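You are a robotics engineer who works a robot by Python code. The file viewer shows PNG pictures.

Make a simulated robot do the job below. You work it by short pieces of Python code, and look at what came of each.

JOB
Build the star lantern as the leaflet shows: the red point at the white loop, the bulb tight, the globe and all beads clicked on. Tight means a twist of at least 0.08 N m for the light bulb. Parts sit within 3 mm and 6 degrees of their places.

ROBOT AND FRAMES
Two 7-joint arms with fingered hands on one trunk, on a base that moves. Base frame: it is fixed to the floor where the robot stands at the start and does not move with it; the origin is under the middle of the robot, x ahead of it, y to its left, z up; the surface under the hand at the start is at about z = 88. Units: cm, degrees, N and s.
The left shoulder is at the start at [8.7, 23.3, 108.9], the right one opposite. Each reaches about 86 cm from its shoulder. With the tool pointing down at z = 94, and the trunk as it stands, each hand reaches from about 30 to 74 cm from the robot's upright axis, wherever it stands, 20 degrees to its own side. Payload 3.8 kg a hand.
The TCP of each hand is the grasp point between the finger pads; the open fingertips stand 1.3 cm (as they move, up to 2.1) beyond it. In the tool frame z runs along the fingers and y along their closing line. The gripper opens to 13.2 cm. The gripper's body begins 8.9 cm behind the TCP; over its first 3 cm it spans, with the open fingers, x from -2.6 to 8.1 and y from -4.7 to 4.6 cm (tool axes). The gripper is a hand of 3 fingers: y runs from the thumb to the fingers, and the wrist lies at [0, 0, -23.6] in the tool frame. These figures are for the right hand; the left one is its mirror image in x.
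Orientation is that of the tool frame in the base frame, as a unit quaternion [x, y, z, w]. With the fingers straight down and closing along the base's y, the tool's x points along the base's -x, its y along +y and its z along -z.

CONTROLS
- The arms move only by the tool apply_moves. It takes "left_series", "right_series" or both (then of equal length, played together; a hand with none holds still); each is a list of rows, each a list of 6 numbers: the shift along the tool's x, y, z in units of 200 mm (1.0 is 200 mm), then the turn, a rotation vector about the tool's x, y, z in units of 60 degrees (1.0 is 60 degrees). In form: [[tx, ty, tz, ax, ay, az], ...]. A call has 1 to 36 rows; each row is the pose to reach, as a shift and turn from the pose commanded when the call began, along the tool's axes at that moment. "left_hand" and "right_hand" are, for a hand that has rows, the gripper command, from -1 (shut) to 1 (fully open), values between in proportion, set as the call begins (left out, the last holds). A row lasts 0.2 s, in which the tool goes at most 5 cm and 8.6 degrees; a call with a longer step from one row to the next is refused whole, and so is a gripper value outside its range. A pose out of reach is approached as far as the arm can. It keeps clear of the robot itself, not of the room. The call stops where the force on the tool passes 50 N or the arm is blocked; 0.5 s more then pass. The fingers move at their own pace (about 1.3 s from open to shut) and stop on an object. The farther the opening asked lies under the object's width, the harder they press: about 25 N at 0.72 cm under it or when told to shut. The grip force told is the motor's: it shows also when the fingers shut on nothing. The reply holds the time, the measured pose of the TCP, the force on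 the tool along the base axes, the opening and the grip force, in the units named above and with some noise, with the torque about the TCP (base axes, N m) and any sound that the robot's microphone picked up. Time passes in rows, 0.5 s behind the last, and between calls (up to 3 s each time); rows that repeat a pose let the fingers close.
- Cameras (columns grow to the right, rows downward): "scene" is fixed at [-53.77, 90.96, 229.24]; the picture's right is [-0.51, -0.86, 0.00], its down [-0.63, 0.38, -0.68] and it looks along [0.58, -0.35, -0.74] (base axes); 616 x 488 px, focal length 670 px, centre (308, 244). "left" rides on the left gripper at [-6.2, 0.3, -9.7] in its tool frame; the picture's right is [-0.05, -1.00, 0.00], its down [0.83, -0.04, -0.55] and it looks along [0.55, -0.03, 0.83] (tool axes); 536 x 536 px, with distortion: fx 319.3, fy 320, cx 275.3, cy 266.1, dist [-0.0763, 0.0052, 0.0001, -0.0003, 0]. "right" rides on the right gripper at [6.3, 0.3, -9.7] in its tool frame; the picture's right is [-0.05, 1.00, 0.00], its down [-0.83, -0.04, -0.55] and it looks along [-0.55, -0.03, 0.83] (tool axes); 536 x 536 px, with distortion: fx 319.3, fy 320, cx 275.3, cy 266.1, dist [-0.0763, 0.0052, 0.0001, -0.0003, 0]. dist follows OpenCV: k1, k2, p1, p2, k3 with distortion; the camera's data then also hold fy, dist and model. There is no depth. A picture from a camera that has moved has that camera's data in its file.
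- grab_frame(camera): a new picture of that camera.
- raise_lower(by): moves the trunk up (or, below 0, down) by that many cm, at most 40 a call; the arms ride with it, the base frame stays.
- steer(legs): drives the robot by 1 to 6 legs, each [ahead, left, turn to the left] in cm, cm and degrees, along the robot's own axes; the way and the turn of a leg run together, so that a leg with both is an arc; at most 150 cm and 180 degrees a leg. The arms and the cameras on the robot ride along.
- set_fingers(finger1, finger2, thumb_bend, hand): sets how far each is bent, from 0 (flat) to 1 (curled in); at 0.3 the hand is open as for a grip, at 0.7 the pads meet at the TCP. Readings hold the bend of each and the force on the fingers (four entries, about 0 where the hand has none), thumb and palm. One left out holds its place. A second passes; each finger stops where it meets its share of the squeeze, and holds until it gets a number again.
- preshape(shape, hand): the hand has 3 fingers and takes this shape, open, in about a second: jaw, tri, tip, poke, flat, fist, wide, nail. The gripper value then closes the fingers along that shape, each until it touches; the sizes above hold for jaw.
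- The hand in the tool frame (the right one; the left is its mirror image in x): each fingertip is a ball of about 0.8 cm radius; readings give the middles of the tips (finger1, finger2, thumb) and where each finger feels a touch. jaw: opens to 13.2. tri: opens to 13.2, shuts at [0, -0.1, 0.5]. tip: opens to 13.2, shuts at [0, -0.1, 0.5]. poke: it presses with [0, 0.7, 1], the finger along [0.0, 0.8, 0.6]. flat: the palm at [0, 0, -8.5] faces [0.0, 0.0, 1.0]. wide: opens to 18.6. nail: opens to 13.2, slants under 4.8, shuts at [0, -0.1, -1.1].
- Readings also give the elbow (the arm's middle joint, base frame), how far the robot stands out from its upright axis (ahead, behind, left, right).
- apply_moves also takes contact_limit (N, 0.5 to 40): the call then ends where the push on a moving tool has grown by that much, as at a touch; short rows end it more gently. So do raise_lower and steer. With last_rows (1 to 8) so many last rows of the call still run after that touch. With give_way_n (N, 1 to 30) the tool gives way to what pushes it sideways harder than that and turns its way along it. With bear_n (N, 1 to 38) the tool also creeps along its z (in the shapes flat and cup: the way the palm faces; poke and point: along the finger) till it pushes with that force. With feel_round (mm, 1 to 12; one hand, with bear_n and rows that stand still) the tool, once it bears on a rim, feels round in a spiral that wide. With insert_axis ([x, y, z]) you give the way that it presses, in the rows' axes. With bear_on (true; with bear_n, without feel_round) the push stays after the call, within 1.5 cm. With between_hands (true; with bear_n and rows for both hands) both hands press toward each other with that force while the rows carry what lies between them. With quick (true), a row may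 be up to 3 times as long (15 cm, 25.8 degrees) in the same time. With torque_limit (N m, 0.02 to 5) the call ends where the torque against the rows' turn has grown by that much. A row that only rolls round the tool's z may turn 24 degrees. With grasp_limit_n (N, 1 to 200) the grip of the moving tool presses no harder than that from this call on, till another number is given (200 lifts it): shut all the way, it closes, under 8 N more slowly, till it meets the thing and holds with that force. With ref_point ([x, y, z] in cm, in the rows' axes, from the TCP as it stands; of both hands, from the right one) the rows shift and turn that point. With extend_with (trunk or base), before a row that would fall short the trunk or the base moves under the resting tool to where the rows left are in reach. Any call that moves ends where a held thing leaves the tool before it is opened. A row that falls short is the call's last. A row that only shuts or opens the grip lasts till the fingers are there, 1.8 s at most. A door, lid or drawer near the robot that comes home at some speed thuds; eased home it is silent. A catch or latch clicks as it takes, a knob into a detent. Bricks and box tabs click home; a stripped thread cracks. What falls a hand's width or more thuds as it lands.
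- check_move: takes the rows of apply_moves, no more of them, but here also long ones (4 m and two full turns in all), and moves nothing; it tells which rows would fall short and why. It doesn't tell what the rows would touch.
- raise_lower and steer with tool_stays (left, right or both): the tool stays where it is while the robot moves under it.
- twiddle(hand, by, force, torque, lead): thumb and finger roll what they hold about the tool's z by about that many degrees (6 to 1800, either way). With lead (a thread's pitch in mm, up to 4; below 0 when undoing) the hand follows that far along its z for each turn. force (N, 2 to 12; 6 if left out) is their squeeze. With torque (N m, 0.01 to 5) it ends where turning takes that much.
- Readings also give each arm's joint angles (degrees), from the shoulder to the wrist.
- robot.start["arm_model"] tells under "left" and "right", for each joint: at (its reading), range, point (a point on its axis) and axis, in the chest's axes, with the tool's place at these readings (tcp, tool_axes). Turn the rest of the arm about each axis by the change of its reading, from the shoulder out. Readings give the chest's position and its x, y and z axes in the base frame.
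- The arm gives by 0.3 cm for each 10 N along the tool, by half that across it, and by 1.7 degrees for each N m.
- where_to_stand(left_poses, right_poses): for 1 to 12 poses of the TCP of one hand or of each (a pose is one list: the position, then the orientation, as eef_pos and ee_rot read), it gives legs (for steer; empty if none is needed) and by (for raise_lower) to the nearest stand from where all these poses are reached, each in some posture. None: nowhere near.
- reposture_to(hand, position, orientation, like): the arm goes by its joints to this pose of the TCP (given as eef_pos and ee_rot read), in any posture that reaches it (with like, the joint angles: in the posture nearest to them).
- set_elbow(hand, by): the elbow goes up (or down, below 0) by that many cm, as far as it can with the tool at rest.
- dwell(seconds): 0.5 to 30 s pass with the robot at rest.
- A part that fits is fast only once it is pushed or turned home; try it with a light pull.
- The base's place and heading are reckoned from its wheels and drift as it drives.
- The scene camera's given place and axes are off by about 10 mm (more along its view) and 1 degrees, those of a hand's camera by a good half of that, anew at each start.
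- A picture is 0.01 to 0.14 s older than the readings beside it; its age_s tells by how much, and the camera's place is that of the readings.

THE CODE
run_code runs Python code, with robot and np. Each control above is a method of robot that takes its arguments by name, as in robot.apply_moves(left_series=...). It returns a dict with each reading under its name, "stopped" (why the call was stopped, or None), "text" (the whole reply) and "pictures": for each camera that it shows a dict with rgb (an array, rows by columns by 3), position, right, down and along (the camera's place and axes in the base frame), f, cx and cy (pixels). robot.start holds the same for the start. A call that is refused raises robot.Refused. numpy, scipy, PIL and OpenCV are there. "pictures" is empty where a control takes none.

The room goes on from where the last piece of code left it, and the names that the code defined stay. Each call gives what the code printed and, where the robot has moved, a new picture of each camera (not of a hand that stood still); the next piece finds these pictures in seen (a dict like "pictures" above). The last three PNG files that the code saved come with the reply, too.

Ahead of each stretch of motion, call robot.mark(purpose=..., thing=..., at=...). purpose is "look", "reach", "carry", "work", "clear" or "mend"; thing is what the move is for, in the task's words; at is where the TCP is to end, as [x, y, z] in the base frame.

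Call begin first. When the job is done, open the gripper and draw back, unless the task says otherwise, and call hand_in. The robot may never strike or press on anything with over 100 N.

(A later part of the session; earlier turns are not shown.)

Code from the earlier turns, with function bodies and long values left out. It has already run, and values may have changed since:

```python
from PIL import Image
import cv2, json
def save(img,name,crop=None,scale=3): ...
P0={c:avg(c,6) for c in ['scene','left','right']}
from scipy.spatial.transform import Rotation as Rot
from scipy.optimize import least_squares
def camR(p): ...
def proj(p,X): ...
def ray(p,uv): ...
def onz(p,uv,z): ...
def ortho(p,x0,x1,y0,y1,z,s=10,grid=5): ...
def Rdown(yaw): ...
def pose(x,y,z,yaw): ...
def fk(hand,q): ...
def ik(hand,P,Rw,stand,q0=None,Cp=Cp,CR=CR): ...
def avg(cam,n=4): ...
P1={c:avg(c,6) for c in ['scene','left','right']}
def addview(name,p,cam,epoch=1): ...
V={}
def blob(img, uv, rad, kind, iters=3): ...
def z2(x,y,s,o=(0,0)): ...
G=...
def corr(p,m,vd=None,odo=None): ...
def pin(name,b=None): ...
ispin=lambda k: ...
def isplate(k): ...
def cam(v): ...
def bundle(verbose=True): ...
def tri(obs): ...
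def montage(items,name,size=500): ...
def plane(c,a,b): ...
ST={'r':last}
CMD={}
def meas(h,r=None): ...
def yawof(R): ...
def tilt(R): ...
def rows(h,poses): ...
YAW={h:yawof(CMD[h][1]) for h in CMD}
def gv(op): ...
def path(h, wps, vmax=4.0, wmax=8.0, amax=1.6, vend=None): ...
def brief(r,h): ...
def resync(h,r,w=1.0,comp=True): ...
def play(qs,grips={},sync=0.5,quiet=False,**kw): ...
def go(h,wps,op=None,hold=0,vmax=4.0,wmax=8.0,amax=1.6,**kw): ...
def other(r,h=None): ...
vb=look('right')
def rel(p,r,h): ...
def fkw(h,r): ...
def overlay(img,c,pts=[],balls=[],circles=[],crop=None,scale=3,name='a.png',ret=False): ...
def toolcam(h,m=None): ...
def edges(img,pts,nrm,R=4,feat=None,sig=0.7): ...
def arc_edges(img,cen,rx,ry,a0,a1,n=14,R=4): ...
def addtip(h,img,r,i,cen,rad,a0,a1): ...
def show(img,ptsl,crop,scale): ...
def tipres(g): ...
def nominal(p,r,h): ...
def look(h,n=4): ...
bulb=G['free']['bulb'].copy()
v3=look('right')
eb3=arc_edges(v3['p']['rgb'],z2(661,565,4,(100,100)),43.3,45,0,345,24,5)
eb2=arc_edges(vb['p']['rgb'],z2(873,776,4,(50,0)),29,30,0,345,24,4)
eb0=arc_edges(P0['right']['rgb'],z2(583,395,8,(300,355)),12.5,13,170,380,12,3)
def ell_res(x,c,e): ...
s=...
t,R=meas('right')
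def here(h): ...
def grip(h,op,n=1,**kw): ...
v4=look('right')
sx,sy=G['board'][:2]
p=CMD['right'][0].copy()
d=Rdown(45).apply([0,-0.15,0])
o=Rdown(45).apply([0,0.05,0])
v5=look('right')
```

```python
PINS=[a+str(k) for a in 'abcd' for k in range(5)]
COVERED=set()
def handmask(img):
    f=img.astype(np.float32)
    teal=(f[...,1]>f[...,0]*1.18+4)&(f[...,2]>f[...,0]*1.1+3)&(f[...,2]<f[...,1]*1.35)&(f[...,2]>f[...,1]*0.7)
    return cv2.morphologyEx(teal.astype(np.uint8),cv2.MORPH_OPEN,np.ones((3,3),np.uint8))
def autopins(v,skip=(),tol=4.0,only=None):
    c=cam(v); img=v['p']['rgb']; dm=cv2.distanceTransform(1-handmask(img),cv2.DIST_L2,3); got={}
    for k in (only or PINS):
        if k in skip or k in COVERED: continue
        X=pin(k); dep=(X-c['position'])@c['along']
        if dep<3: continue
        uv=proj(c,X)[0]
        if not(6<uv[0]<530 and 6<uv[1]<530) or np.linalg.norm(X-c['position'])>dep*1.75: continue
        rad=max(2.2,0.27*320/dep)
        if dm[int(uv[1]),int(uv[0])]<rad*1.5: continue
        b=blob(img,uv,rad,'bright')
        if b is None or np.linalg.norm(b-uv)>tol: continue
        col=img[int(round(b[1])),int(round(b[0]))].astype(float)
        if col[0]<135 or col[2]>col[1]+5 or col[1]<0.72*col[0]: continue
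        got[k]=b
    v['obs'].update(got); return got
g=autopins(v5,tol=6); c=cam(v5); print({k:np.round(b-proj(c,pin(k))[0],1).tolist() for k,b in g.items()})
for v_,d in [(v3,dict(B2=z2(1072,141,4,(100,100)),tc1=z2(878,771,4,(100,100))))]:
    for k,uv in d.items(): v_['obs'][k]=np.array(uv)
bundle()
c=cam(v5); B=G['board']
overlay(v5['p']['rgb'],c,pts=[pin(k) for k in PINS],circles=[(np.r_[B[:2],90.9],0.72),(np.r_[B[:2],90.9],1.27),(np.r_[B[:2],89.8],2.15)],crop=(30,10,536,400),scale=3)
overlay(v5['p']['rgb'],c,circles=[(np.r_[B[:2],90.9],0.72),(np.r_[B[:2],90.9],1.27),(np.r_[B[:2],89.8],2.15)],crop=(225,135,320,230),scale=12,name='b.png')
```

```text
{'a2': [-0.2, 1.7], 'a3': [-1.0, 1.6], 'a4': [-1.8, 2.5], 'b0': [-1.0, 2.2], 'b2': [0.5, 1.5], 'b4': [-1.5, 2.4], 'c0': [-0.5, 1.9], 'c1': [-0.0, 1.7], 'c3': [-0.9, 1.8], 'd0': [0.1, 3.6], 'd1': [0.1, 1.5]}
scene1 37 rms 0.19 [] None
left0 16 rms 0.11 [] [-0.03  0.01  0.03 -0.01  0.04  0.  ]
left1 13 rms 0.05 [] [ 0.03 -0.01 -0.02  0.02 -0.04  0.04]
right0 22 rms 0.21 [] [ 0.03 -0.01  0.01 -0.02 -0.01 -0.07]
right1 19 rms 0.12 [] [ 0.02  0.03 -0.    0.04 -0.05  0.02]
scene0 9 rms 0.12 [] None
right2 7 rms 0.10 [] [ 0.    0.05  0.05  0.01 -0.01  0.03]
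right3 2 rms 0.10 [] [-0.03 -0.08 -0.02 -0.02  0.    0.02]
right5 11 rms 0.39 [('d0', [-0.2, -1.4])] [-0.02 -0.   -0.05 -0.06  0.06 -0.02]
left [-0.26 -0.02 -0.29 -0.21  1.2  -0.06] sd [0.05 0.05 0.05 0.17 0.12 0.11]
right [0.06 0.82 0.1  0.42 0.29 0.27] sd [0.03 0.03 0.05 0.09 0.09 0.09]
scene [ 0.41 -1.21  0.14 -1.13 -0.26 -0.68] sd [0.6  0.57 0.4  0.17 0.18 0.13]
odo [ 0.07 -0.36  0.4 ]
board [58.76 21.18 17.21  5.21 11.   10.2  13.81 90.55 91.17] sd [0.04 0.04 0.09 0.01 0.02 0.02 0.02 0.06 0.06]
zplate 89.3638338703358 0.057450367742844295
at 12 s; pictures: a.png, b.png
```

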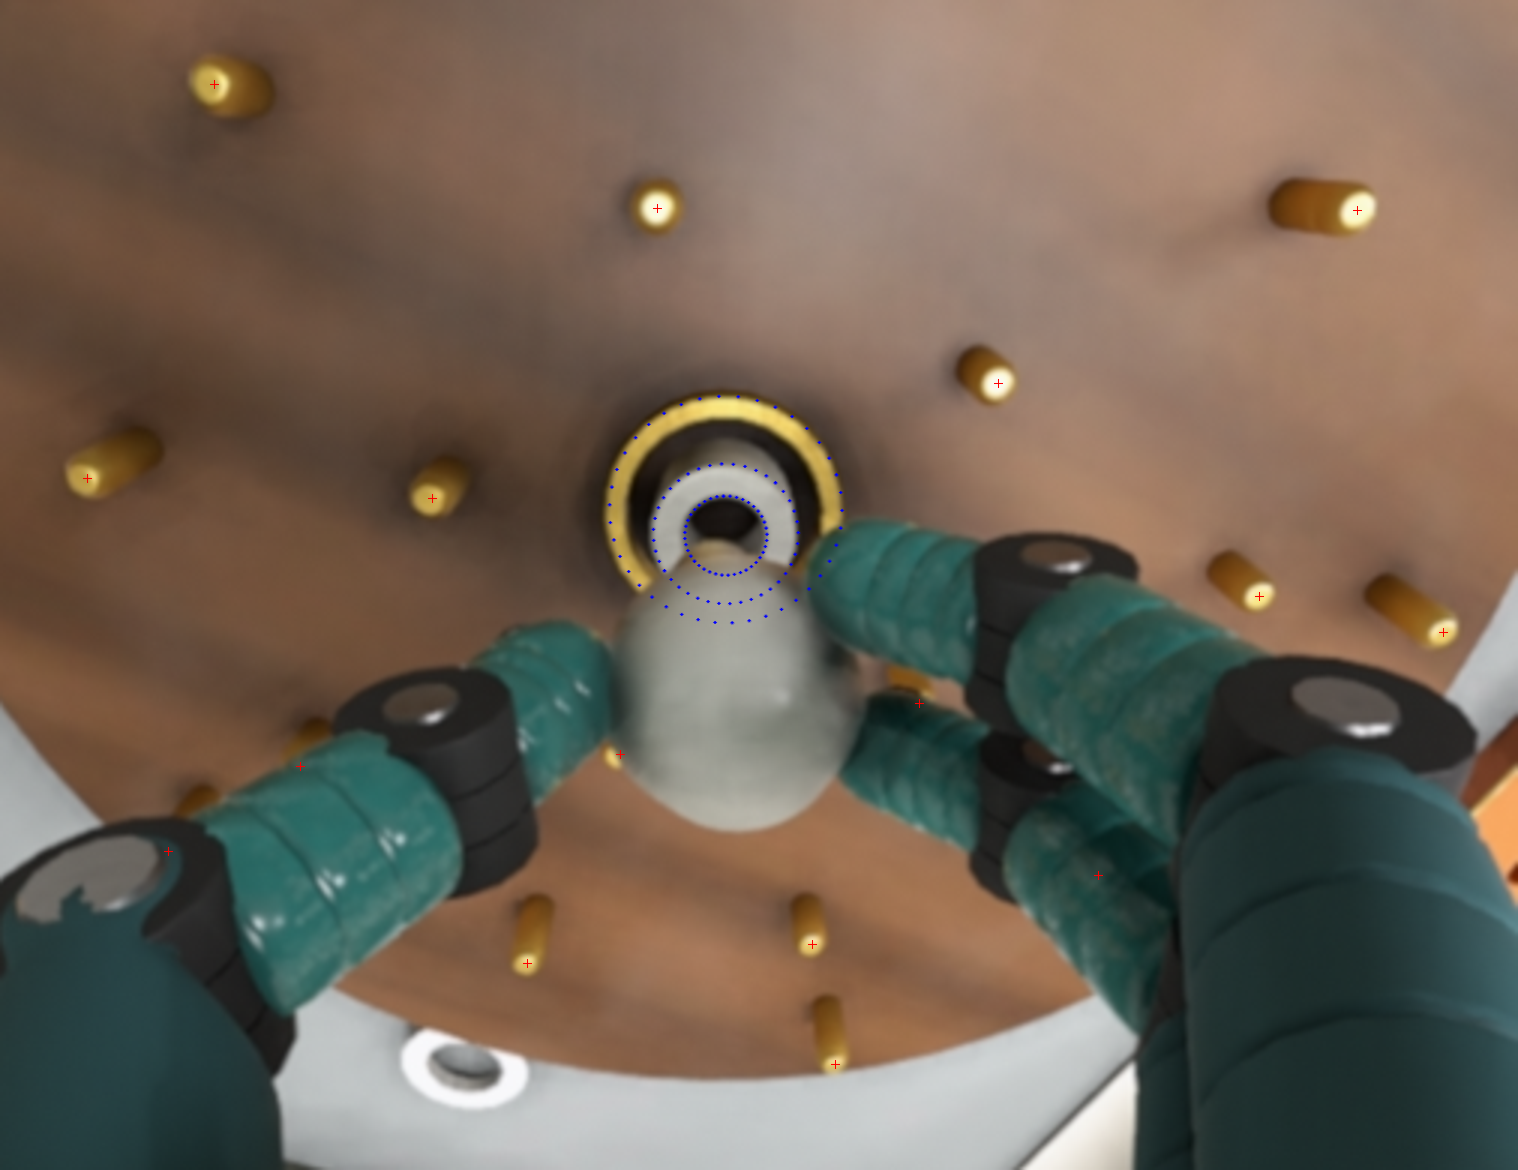

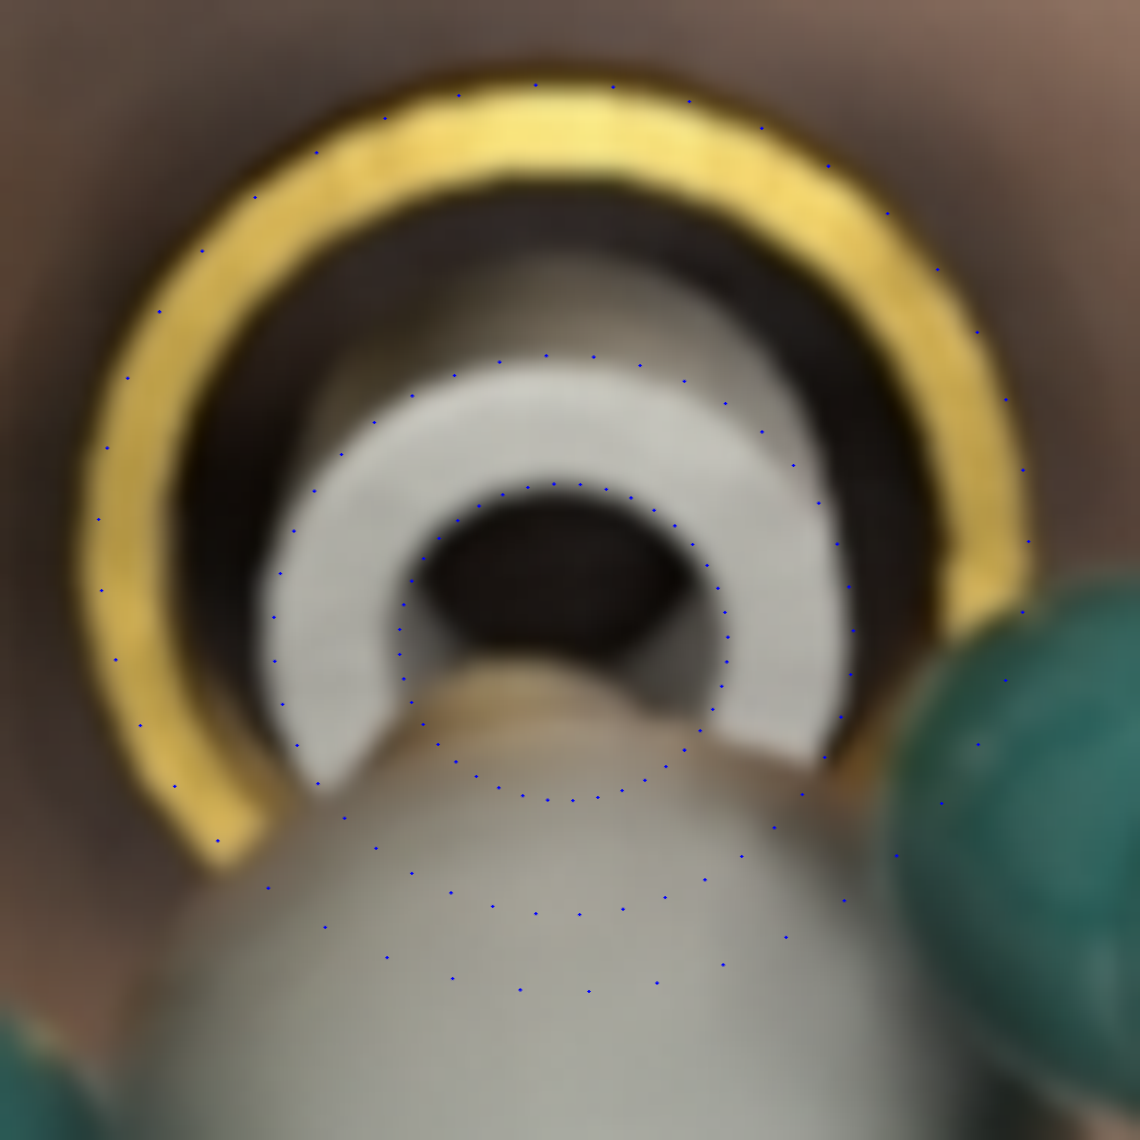

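```python
c=cam(v5); cS=cam(V['scene1']); Rt=Rdown(45); S0=np.r_[G['board'][:2],0]
def truetool(v):
    c=cam(v); tc=toolcam(v['cam']); R=Rot.from_matrix(camR(c)@camR(tc).T); return c['position']-R.apply(tc['position']),R
t5,R5=truetool(v5); print('tool',t5,yawof(R5),tilt(R5),'CMD',CMD['right'][0])
for z in [92.3,92.6,92.9,93.2]:
    a=onz(c,z2(520,655,12,(225,135)),z)[0]; b=onz(cS,z2(400,524,12,(285,175)),z)[0]
    print(z,'apex rel socket (tool axes)',Rt.inv().apply(a-S0)[:2],'scene tip',Rt.inv().apply(b-S0)[:2])
for z in [96.5,96.8]: print('glass',Rt.inv().apply(onz(c,z2(628,660,5,(150,110)),z)[0]-S0)[:2])
print('tcp',Rt.inv().apply(t5-S0)[:2])
sc5=avg('scene',8)
overlay(sc5['rgb'],cS,circles=[(np.r_[S0[:2],90.9],0.72),(np.r_[S0[:2],92.7],0.6)],crop=(303,205,333,235),scale=30)
```

```text
tool [58.66 21.04 97.04] 45.14775073036691 0.22452147774222392 CMD [58.72 21.05 97.04]
92.3 apex rel socket (tool axes) [ 0.46 -0.15] scene tip [ 0.08 -0.33]
92.6 apex rel socket (tool axes) [ 0.57 -0.14] scene tip [ 0.15 -0.05]
92.9 apex rel socket (tool axes) [ 0.67 -0.13] scene tip [0.21 0.23]
93.2 apex rel socket (tool axes) [ 0.78 -0.12] scene tip [0.28 0.51]
glass [-0.12  0.14]
glass [0.05 0.14]
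tcp [ 0.17 -0.03]
at 12 s; pictures: a.png
```

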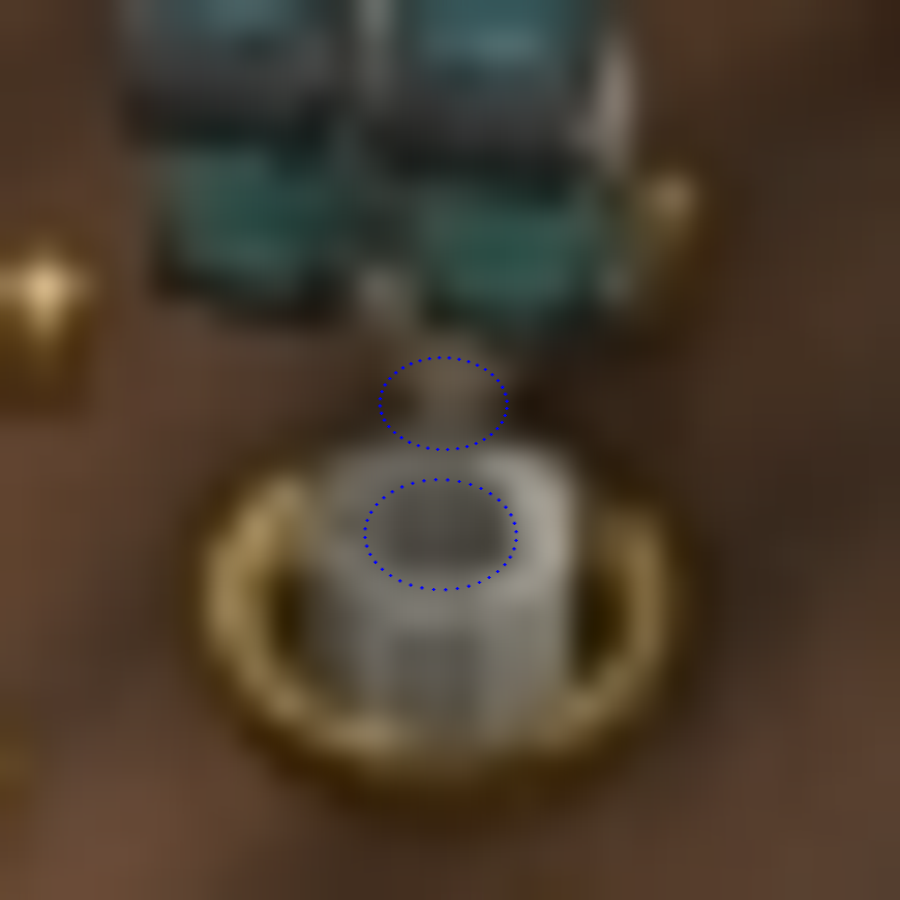

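```python
def descend(h,xy,zs,yaw=None,nx=2,**kw):
    p0=CMD[h][0].copy(); y0=YAW[h]; yaw=y0 if yaw is None else yaw; q=[]
    for i,z in enumerate(zs):
        a=min(1,(i+1)/nx); q.append(np.r_[p0[:2]+a*(np.array(xy)-p0[:2]),z,y0+a*(yaw-y0)])
    return play({h:q},**kw)
xy=(CMD['right'][0]+Rt.apply([-0.07,0.12,0]))[:2]
zs=[96.6,96.15,95.75]+list(np.arange(95.5,93.2,-0.17))
r=descend('right',xy,zs,contact_limit=2.5)
v6=look('right')
save(v6['p']['rgb'],'a.png',(170,130,380,310),6)
```

```text
right t 14.7 pos [58.55 21.01 94.44] yaw 45.03 tilt 0.32 F [0.5, -1.2, 0.3] T [0.08, 0.09, -0.01] open 2.2 grip 7.9 stopped stopped in row 12 (right hand): the force on the tool changed by as much as was asked; the commanded pose now lies on the row's line, as far along as the tool got
   tips [[1.23, 1.82, 0.53], [-1.14, 2.13, 0.57], [0.0, -2.05, 0.51]] ff [3.2, 4.8, 0.0, 0.0, 8.5, 0.0] j [125.6, 46.7, -74.2, 105.1, 105.1, -91.8, -26.3] ["right joints allow a turn about the tool's z of: [220.0, -150.0]", "stopped in row 12 (right hand): the force on the tool changed by as much as was asked; the commanded pose now lies on the row's line, as far along as the tool got"] [('right_touch', [[0.76, 1.3, 0.52], [-0.91, 1.61, 0.55], [0.0, -1.48, 0.55]]), ("right joints allow a turn about the tool's z of", [220.0, -150.0])]
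   off aim [-0.14 -0.18  1.15] rows 17
at 15 s; pictures: scene, right, a.png
```

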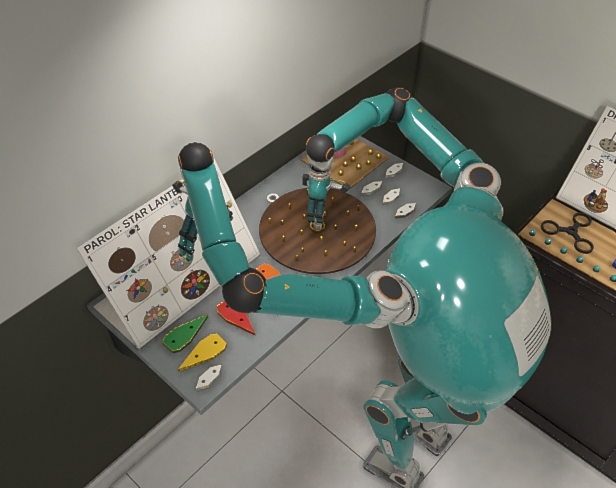

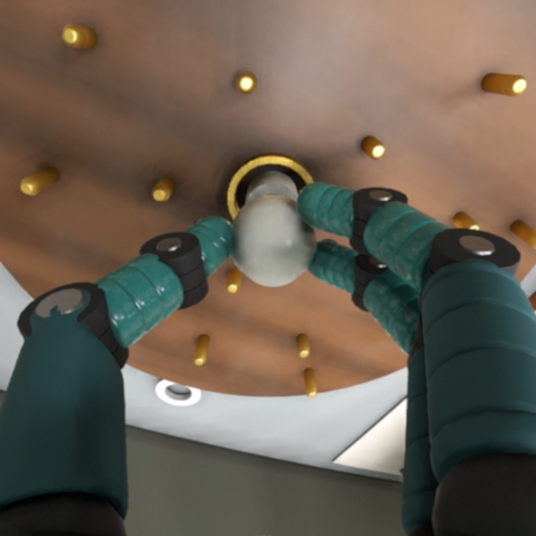

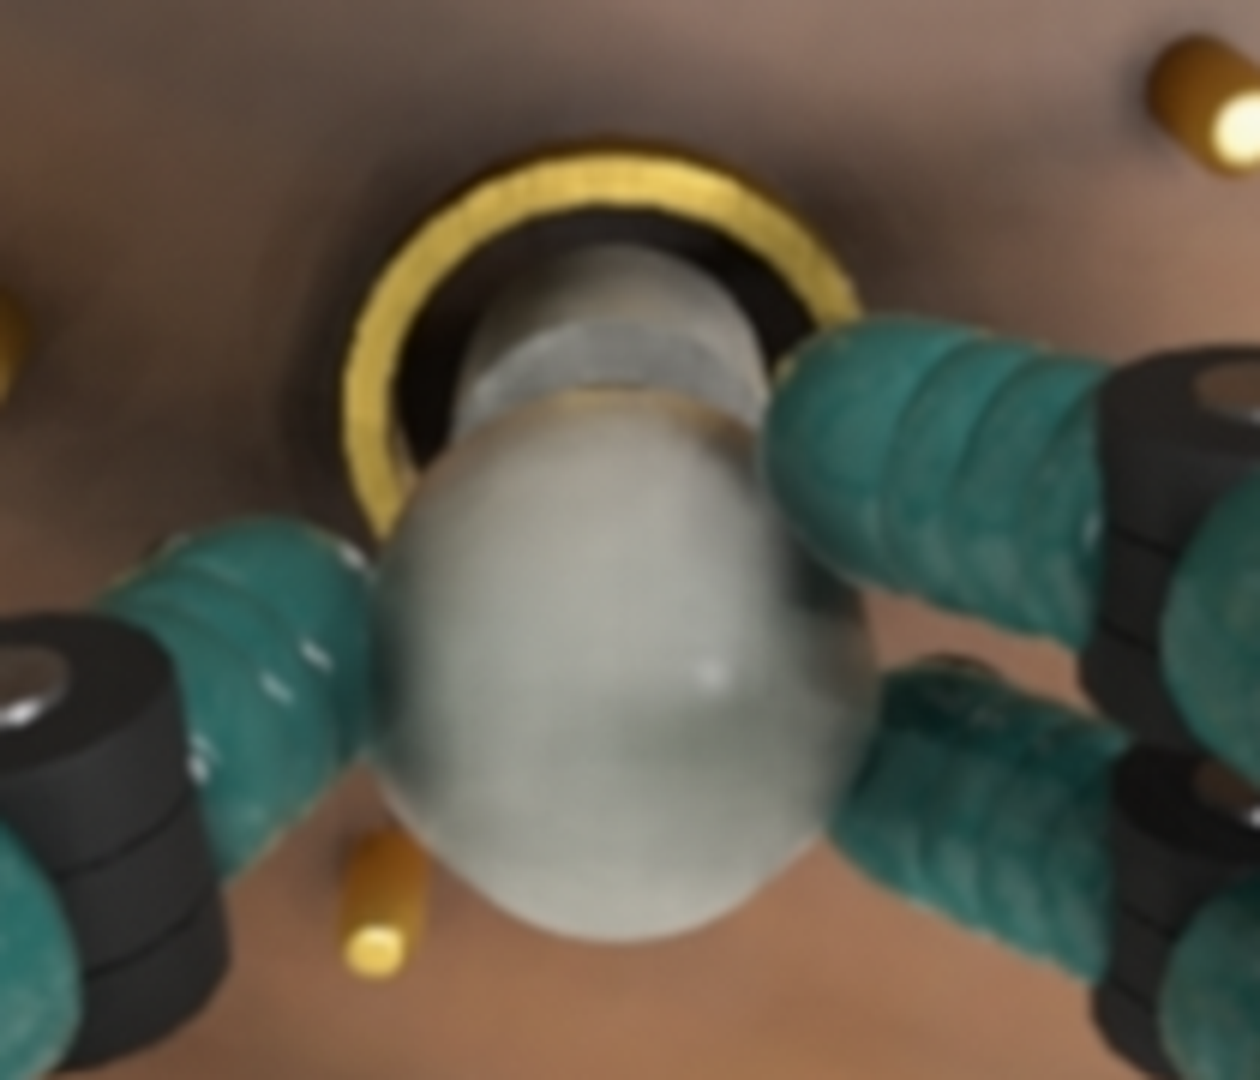

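```python
def refine(v,verbose=True):
    # pose of one view from its landmarks, the rest of the model held
    ks=list(v['obs']); X=np.array([pin(k) if ispin(k) else G['free'][k] for k in ks]); U=np.array([v['obs'][k] for k in ks])
    if not ks: G['vd'][v['name']]=np.zeros(6); return
    f=lambda x:np.r_[(proj(corr(v['p'],G['mount'][v['cam']],x),X)-U).ravel()/0.5,x/np.array([.07,.07,.06,.1,.1,.1])]
    s=least_squares(f,np.zeros(6),loss='soft_l1',f_scale=1.5); G['vd'][v['name']]=s.x
    e=proj(cam(v),X)-U
    if verbose: print(v['name'],'n',len(ks),'vd',s.x,'rms %.2f'%np.sqrt((e**2).mean()),[(k,np.round(a,1).tolist()) for k,a in zip(ks,e) if np.hypot(*a)>1])
autopins(v6); refine(v6)
t6,R6=truetool(v6); print('tool',t6,yawof(R6),tilt(R6),'CMD',CMD['right'][0],'tcp rel socket',Rt.inv().apply(t6-S0)[:2])
print('glass',Rt.inv().apply(onz(cam(v6),z2(622,670,6,(170,130)),t6[2]-0.35)[0]-S0)[:2])
def cmdpos(h,n=6):
    # where the commanded TCP stands, from the planner's fingertip report (nothing moves)
    import re
    tips=np.array(ST['r'][h+'_fingertips']).mean(0); R=CMD[h][1]; out=[]
    for i in range(n):
        d=np.array([i/n,((i*5)%n)/n,((i*5+3)%n)/n])*0.1
        tx=robot.check_move(**{h+'_series':[list(R.inv().apply(d)/20)+[0,0,0]]})['text']
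        a=np.array(json.loads(re.search(r'base frame\): (\[\[.*\]\])',tx).group(1))); out.append(a.mean(0)-d-R.apply(tips))
    return np.mean(out,0)
print('commanded',cmdpos('right'))
```

```text
right6 n 9 vd [ 0.07 -0.07  0.01  0.   -0.12 -0.02] rms 0.35 []
tool [58.65 20.95 94.44] 45.117555204523114 0.2237860460397519 CMD [58.55 21.01 94.44] tcp rel socket [ 0.24 -0.08]
glass [0.07 0.02]
commanded [58.61 21.07 94.49]
at 15 s; pictures: scene
```

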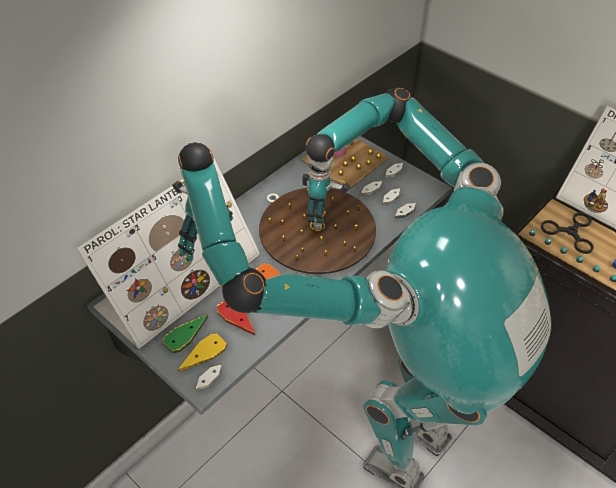

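```python
robot.mark(purpose="work",thing="light bulb",at=[float(S0[0]),float(S0[1]),93.8])
p=CMD['right'][0]+Rt.apply([-0.13,0,0])
r=play({'right':[np.r_[p,45]]*3},bear_n=2.5)
r=other(robot.twiddle(hand='right',by=360,force=6,torque=0.12,lead=2.0),'right'); resync('right',r)
print(r['text'])
v7=look('right')
save(v7['p']['rgb'],'a.png',(170,130,380,310),6)
```

```text
right t 15.4 pos [58.65 21.07 94.43] yaw 45.18 tilt 0.16 F [-0.8, -3.0, 3.2] T [0.05, 0.05, 0.01] open 2.21 grip 7.6 stopped None
   tips [[1.23, 1.82, 0.53], [-1.14, 2.13, 0.57], [0.0, -2.05, 0.51]] ff [3.9, 4.8, 0.0, 0.0, 9.2, 0.1] j [125.6, 46.5, -74.3, 105.0, 104.8, -91.9, -26.1] ["right joints allow a turn about the tool's z of: [220.0, -140.0]"] [('right_mean force', [-1.43, -2.91, 3.05]), ('right_touch', [[0.78, 1.28, 0.48], [-0.97, 1.54, 0.51], [0.0, -1.38, 0.48]]), ("right joints allow a turn about the tool's z of", [220.0, -140.0])]
   off aim [ 0.01 -0.03 -0.01] rows 3
right t 33.9 pos [58.67 21.32 94.04] yaw -132.71 tilt 0.36 F [1.1, 0.1, -0.2] T [0.02, 0.05, 0.02] open 3.22 grip 0.1 stopped None
   tips [[1.23, 2.3, 0.47], [-1.18, 2.42, 0.47], [0.0, -2.48, 0.42]] ff [0.0, 0.1, 0.0, 0.1, 0.0, 0.1] j [118.1, 43.2, -65.0, 104.1, 99.4, -99.5, 153.1] ['fingers rolled: 360.0', 'strokes: 3'] [('right_mean force', [-0.05, -0.12, 0.12])]
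t: 33.9
left_eef_pos: [51.16, 56.35, 111.81]
left_ee_rot: [-0.193, 0.981, 0.0, -0.001]
left_contact_force: [-0.2, 0.8, 0.9]
left_mean force: [-0.16, 0.0, 0.15]
left_torque: [-0.03, -0.01, 0.03]
left_opening: 13.18
left_grasp_force: 0.0
left_shape: jaw
left_bend: [0.3, 0.3, 0.3]
left_finger forces: [0.0, 0.0, 0.0, 0.0, 0.0, 0.0]
left_fingertips: [[-1.23, 7.44, 0.44], [1.31, 7.47, 0.51], [0.02, -7.46, 0.4]]
left_joint angles: [137.8, 83.2, -78.2, 82.2, -69.4, 114.9, -56.2]
left_elbow: [24.9, 59.15, 122.29]
right_eef_pos: [58.67, 21.32, 94.04]
right_ee_rot: [0.916, 0.401, -0.001, 0.003]
right_contact_force: [1.1, 0.1, -0.2]
right_mean force: [-0.05, -0.12, 0.12]
right_torque: [0.02, 0.05, 0.02]
right_opening: 3.22
right_grasp_force: 0.1
right_shape: tip
right_bend: [0.61, 0.6, 0.6]
right_finger forces: [0.0, 0.1, 0.0, 0.1, 0.0, 0.1]
right_fingertips: [[1.23, 2.3, 0.47], [-1.18, 2.42, 0.47], [0.0, -2.48, 0.42]]
right_joint angles: [118.1, 43.2, -65.0, 104.1, 99.4, -99.5, 153.1]
right_elbow: [66.03, -6.99, 112.53]
trunk travel left (down, up): [-37.3, 10.9]
robot x, y, heading: [17.57, 6.09, 22.1]
stands out: [59.0, 28.0, 53.5, 35.9]
chest position: [21.44, 7.31, 107.32]
chest axes: [[0.8259, 0.3365, -0.4525], [-0.3773, 0.9261, 0.0], [0.419, 0.1707, 0.8918]]
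fingers rolled: 360.0
strokes: 3
at 34 s; pictures: scene, right, a.png
```

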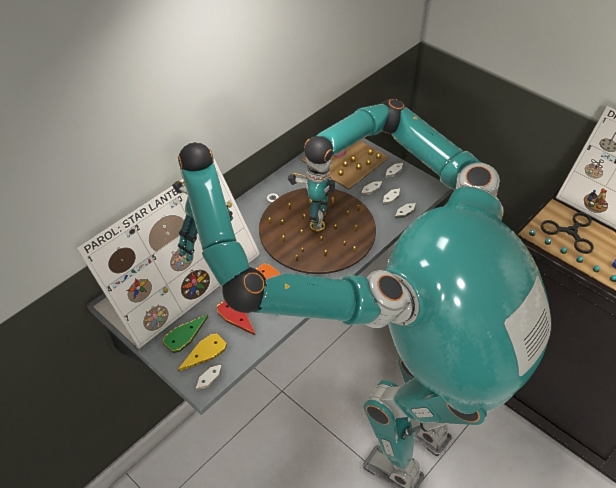

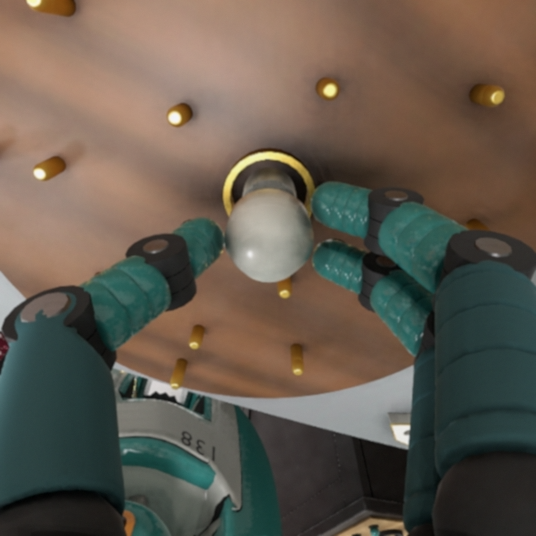

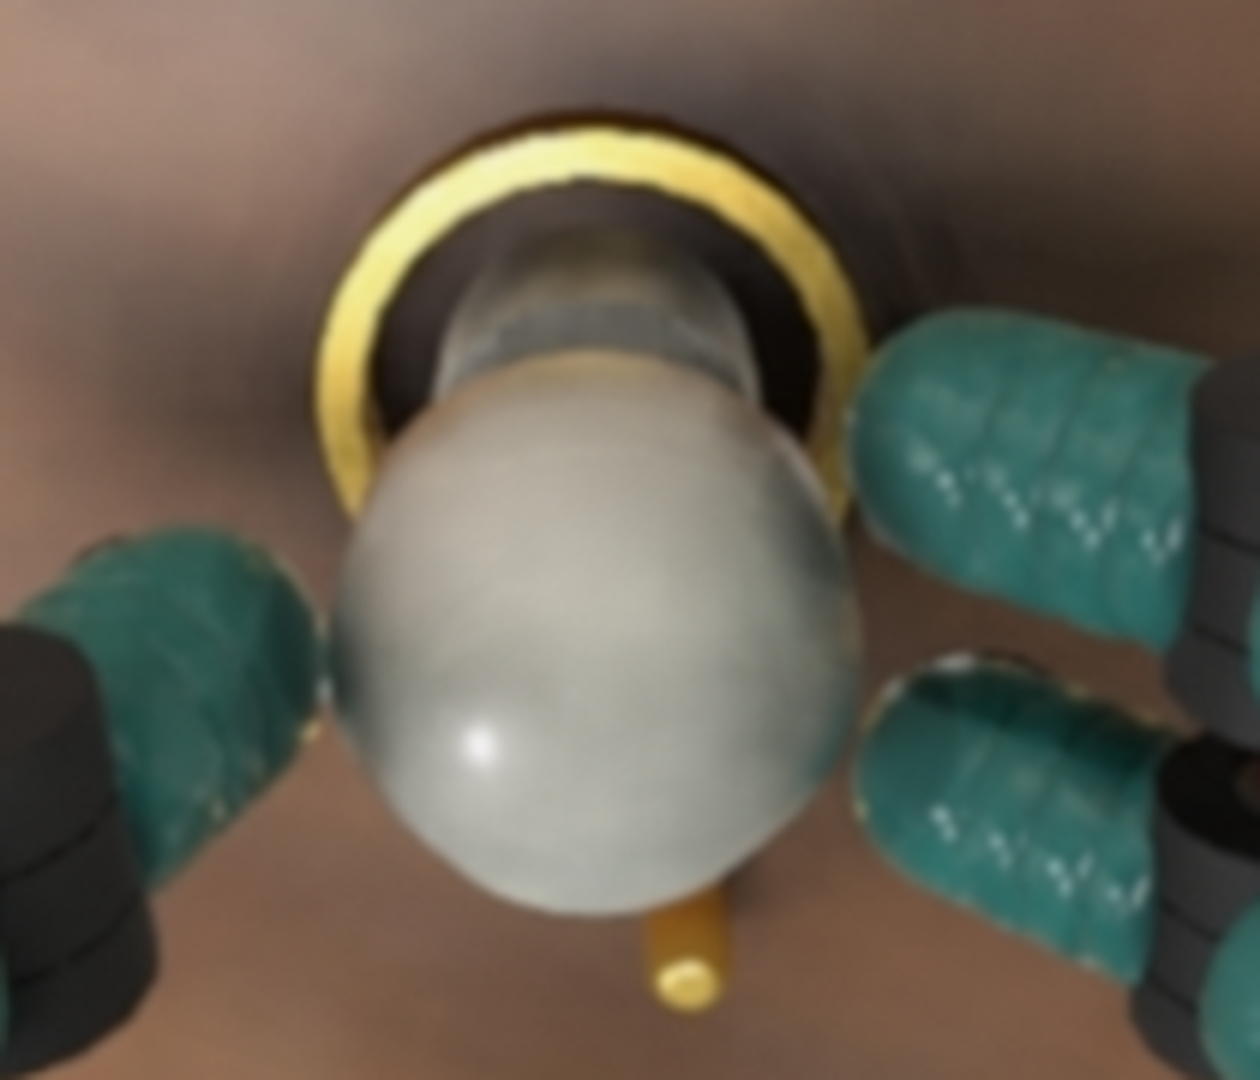

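```python
YAW['right']=yawof(CMD['right'][1])
autopins(v7,tol=6); bundle(); S0=np.r_[G['board'][:2],0]
def bulbz(v,cen):
    c=cam(v); e=arc_edges(v['p']['rgb'],cen,43.3,46,235,305,9,5); e2=arc_edges(v['p']['rgb'],cen,43.3,46,60,120,7,5)
    out=[]
    for ee in (e,e2):
        s=least_squares(lambda x:ell_res(np.r_[S0[:2],x[0],1.6,1.64],c,ee),[93.7],loss='soft_l1',f_scale=.03); out.append(s.x[0])
    return np.array(out)
print(bulbz(v6,z2(622,665,6,(170,130))),bulbz(v7,z2(595,635,6,(170,130))))
for v in (v5,v6,v7): print(truetool(v)[0],meas('right',v['read'])[0])
```

```text
scene1 37 rms 0.19 [] None
left0 16 rms 0.13 [] [-0.02  0.01  0.03 -0.04  0.03  0.02]
left1 13 rms 0.05 [] [ 0.02  0.02 -0.02  0.05 -0.02  0.03]
right0 22 rms 0.21 [] [ 0.02 -0.01 -0.   -0.03  0.01 -0.08]
right1 19 rms 0.14 [] [-0.02  0.07  0.01  0.05 -0.    0.01]
scene0 9 rms 0.11 [] None
right2 7 rms 0.10 [] [-0.01  0.06  0.05  0.02  0.    0.03]
right3 2 rms 0.09 [] [-0.04 -0.07 -0.02 -0.02  0.01  0.02]
right5 11 rms 0.42 [('d0', [-0.2, -1.6])] [-0.05  0.05 -0.05 -0.04  0.1  -0.04]
right6 9 rms 0.26 [] [ 0.04 -0.02  0.01  0.   -0.1  -0.04]
right7 2 rms 0.17 [] [ 0.06 -0.19  0.   -0.02 -0.01  0.06]
left [-0.27 -0.01 -0.27 -0.12  1.15 -0.06] sd [0.05 0.05 0.05 0.17 0.12 0.1 ]
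right [0.1  0.81 0.12 0.37 0.25 0.27] sd [0.03 0.03 0.04 0.07 0.08 0.08]
scene [ 0.31 -1.09  0.11 -1.11 -0.25 -0.64] sd [0.59 0.56 0.39 0.17 0.18 0.13]
odo [-0.01 -0.27  0.37]
board [58.72 21.27 17.17  5.21 11.01 10.2  13.82 90.54 91.13] sd [0.03 0.03 0.08 0.01 0.02 0.02 0.02 0.05 0.05]
zplate 89.34487549602655 0.05384646457758701
[94.03 93.6 ] [93.76 93.29]
[58.63 21.08 97.03] [58.69 20.99 97.08]
[58.62 21.   94.44] [58.55 21.01 94.44]
[58.75 21.2  94.04] [58.67 21.32 94.04]
at 34 s; pictures: none, as the robot has not moved
```

```python
v7['obs']={}; bundle(False)
G['vd'][v7['name']]=np.zeros(6)
overlay(v7['p']['rgb'],cam(v7),pts=[pin(k) for k in PINS],circles=[(np.r_[G['board'][:2],89.85],2.15),(np.r_[G['board'][:2],89.1],17)],crop=(0,0,536,420),scale=2.8)
s7=avg('scene',8)
d=np.abs(s7['rgb'].astype(int)-P1['scene']['rgb'].astype(int)).astype(np.uint8)
save(np.clip(128+2*(s7['rgb'].astype(int)-P1['scene']['rgb'].astype(int)),0,255).astype(np.uint8),'b.png',(250,175,390,285),9)
```

```text
at 34 s; pictures: a.png, b.png
```

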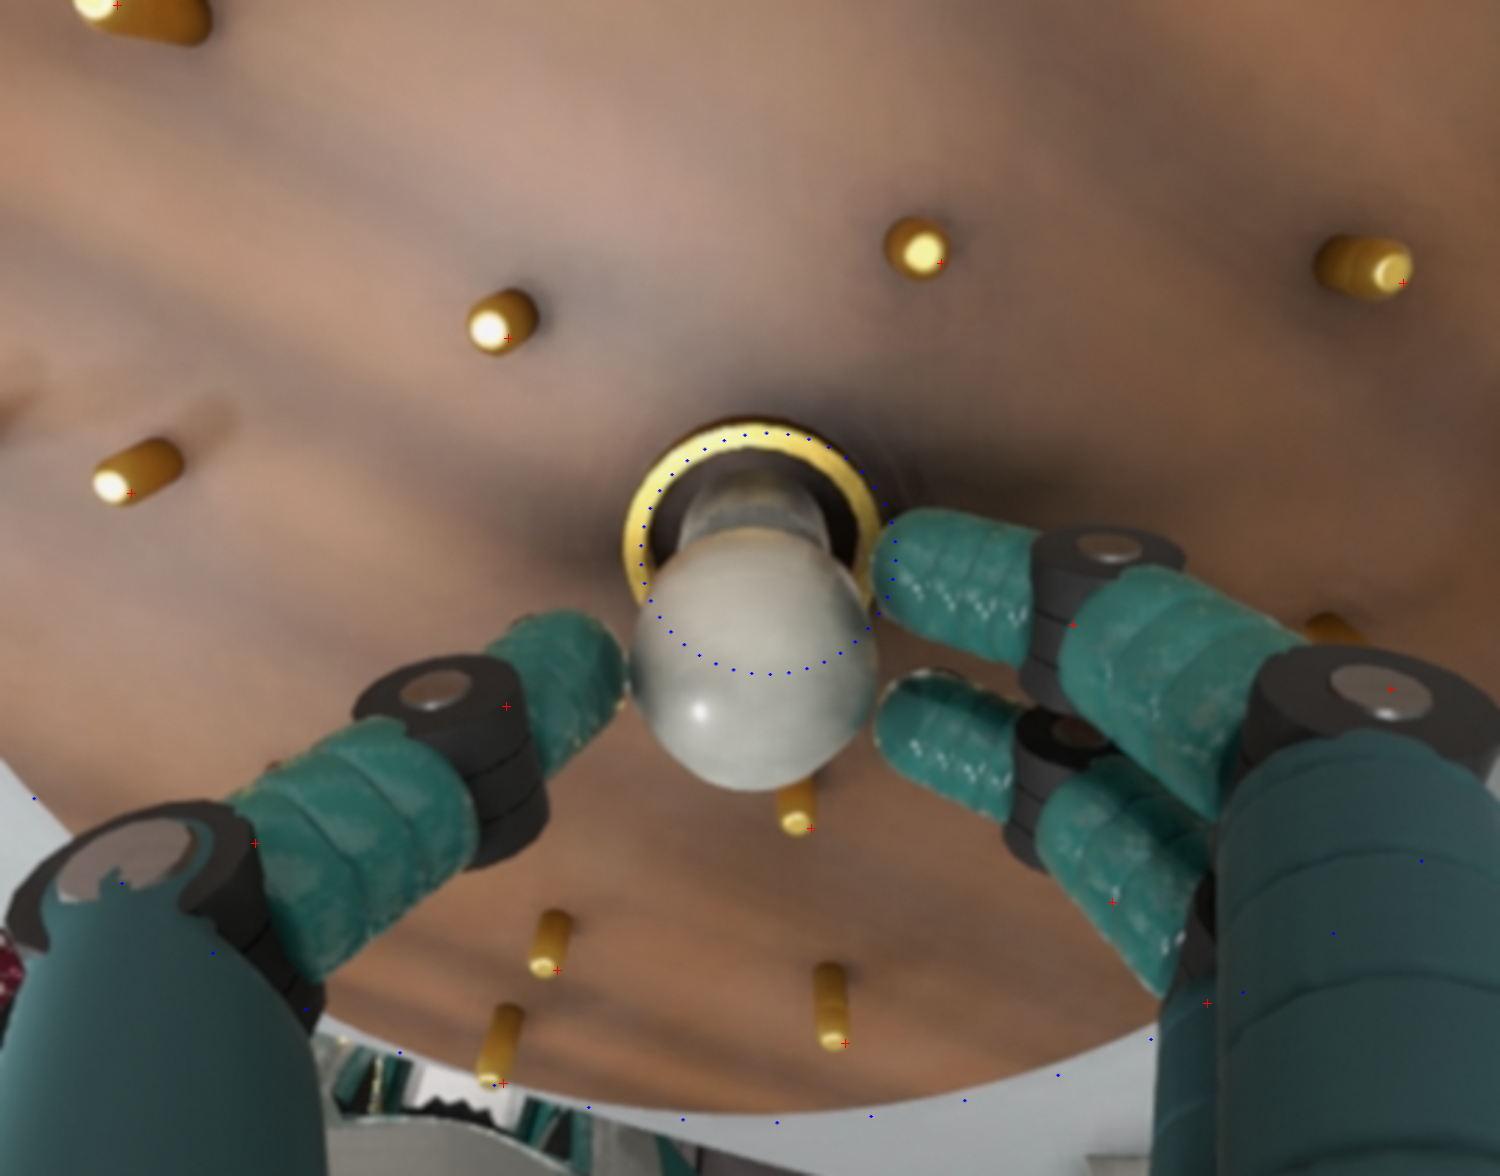

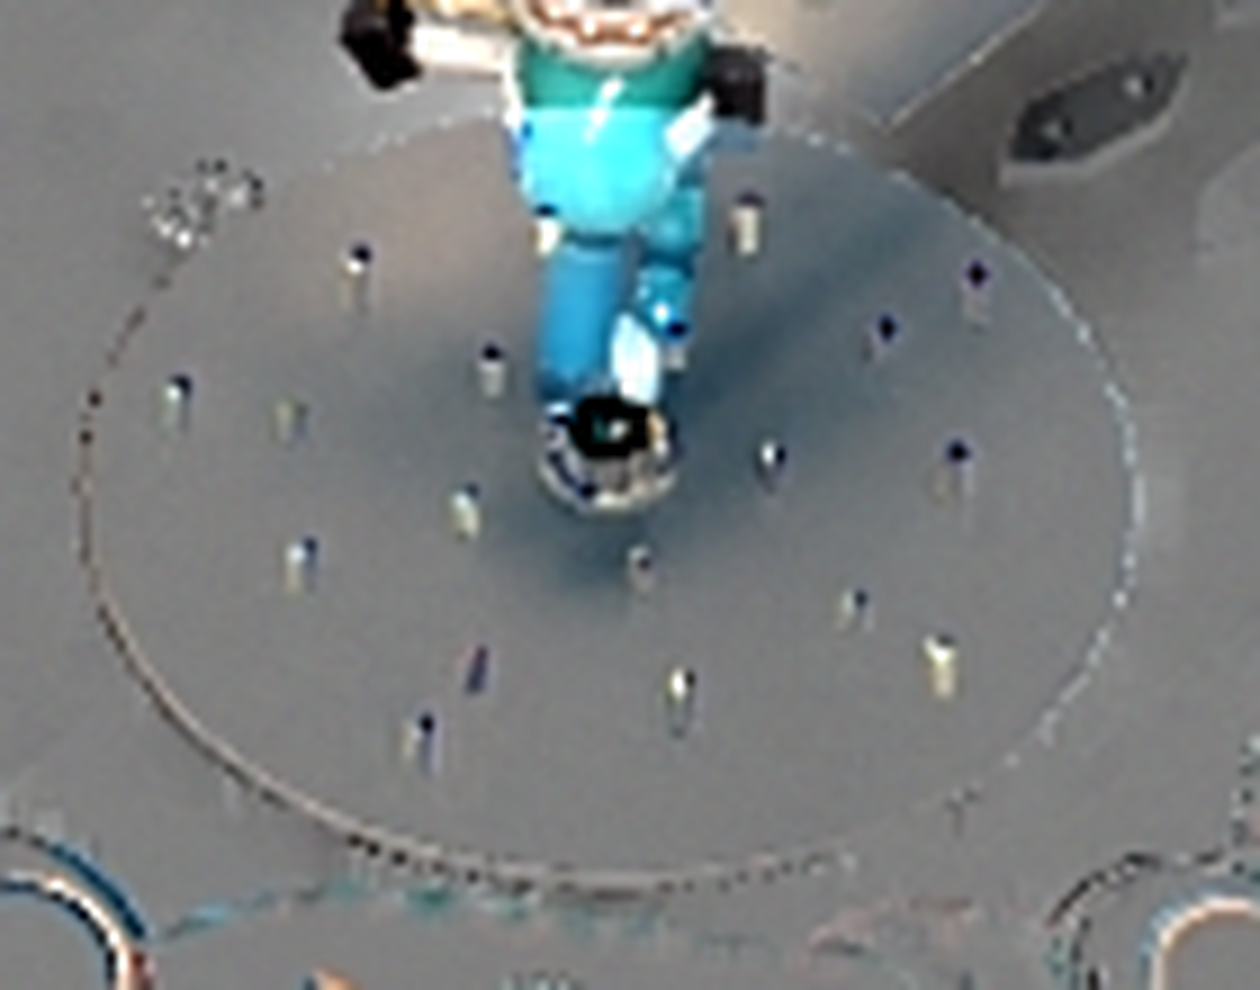

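```python
BOARD0=G['board'].copy()
BP=[BOARD0[:3].copy()]     # present pose of the board: x, y, heading
def bfull(bp=None): return np.r_[BP[0] if bp is None else bp,G['board'][3:]]
def pinN(k,bp=None): return pin(k,bfull(bp))
def findpins(v,c,bp,tol,skip=()):
    img=v['p']['rgb']; dm=cv2.distanceTransform(1-handmask(img),cv2.DIST_L2,3); got={}
    for k in PINS:
        if k in skip or k in COVERED: continue
        X=pinN(k,bp); dep=(X-c['position'])@c['along']
        if dep<3: continue
        uv=proj(c,X)[0]
        if not(6<uv[0]<530 and 6<uv[1]<530) or np.linalg.norm(X-c['position'])>dep*1.75: continue
        rad=max(2.2,0.27*320/dep)
        if dm[int(uv[1]),int(uv[0])]<rad*1.5: continue
        b=blob(img,uv,rad,'bright',4)
        if b is None or np.linalg.norm(b-uv)>tol: continue
        col=img[int(round(b[1])),int(round(b[0]))].astype(float)
        if col[0]<135 or col[2]>col[1]+5 or col[1]<0.72*col[0]: continue
        got[k]=b
    return got
def locate(v,tol=9,skip=(),extra=None,update=True,verbose=True):
    # board pose as this picture shows it, in the frame in which the hand stands where it reads
    G['vd'][v['name']]=np.zeros(6); bp=BP[0].copy(); bp0=bp.copy()
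    for tl in (tol,2.5):
        got=findpins(v,cam(v),bp,tl,skip)
        if extra: got.update(extra)
        ks=list(got); U=np.array([got[k] for k in ks])
        if not ks: print('no pins'); return bp
        def f(x):
            c=corr(v['p'],G['mount'][v['cam']],np.r_[0,0,x[3],x[4],x[5],0])
            return np.r_[(proj(c,[pinN(k,x[:3]) for k in ks])-U).ravel()/0.5,(x[:3]-bp0)/[.3,.3,.6],x[3:]/[.07,.12,.12]]
        s=least_squares(f,np.r_[bp,0,0,0],loss='soft_l1',f_scale=1.5); bp=s.x[:3]; G['vd'][v['name']]=np.r_[0,0,s.x[3:],0]
    e=proj(cam(v),[pinN(k,bp) for k in ks])-U; v['pins']=got; v['bp']=bp
    if verbose: print(v['name'],'pins',ks,'board',bp,'moved',bp-bp0,'vd',s.x[3:],'rms %.2f'%np.sqrt((e**2).mean()),[(k,np.round(a,1).tolist()) for k,a in zip(ks,e) if np.hypot(*a)>1])
    if update: BP[0]=bp
    return bp
locate(v6); S0=np.r_[BP[0][:2],0]; print(bulbz(v6,z2(622,665,6,(170,130))))
locate(v7); S0=np.r_[BP[0][:2],0]; print(bulbz(v7,z2(595,635,6,(170,130))), truetool(v7)[0])
```

```text
right6 pins ['a0', 'a2', 'a3', 'a4', 'b0', 'b2', 'b4', 'c0', 'c3', 'd0'] board [58.67 21.25 17.17] moved [-0.07  0.05 -0.02] vd [ 0.  -0.1 -0. ] rms 0.37 []
[94.07 93.65]
right7 pins ['a0', 'a1', 'a3', 'b3', 'c1', 'c2', 'c4'] board [58.64 21.48 17.12] moved [-0.03  0.24 -0.06] vd [-0.01 -0.09  0.02] rms 0.34 []
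[93.75 93.25] [58.69 21.39 94.03]
at 34 s; pictures: none, as the robot has not moved
```

```python
r=other(robot.twiddle(hand='right',by=900,force=6,torque=0.12,lead=3.0),'right'); resync('right',r)
YAW['right']=yawof(CMD['right'][1])
v8=look('right')
locate(v8); S0=np.r_[BP[0][:2],0]
save(v8['p']['rgb'],'a.png',(170,130,380,310),6)
```

```text
right t 106.0 pos [58.73 21.37 93.37] yaw 13.89 tilt 0.34 F [0.3, -0.5, 0.3] T [0.02, -0.02, 0.0] open 3.24 grip 0.0 stopped the twist at the wrist rose to the torque asked for
   tips [[1.17, 2.51, 0.53], [-1.26, 2.56, 0.61], [0.02, -2.62, 0.43]] ff [0.0, 0.0, 0.1, 0.1, 0.1, 0.0] j [104.7, 34.9, -47.7, 104.2, 88.2, -115.0, 7.7] ['fingers rolled: 750.0', 'strokes: 8', 'stopped: the twist at the wrist rose to the torque asked for'] [('right_mean force', [0.21, 0.02, 0.02])]
right8 pins ['a0', 'a2', 'a3', 'b0', 'c1', 'c3', 'c4', 'd4'] board [58.76 21.3  17.  ] moved [ 0.12 -0.18 -0.11] vd [-0.   -0.12  0.05] rms 0.43 [('c3', [-1.0, 0.8])]
at 106 s; pictures: scene, right, a.png
```

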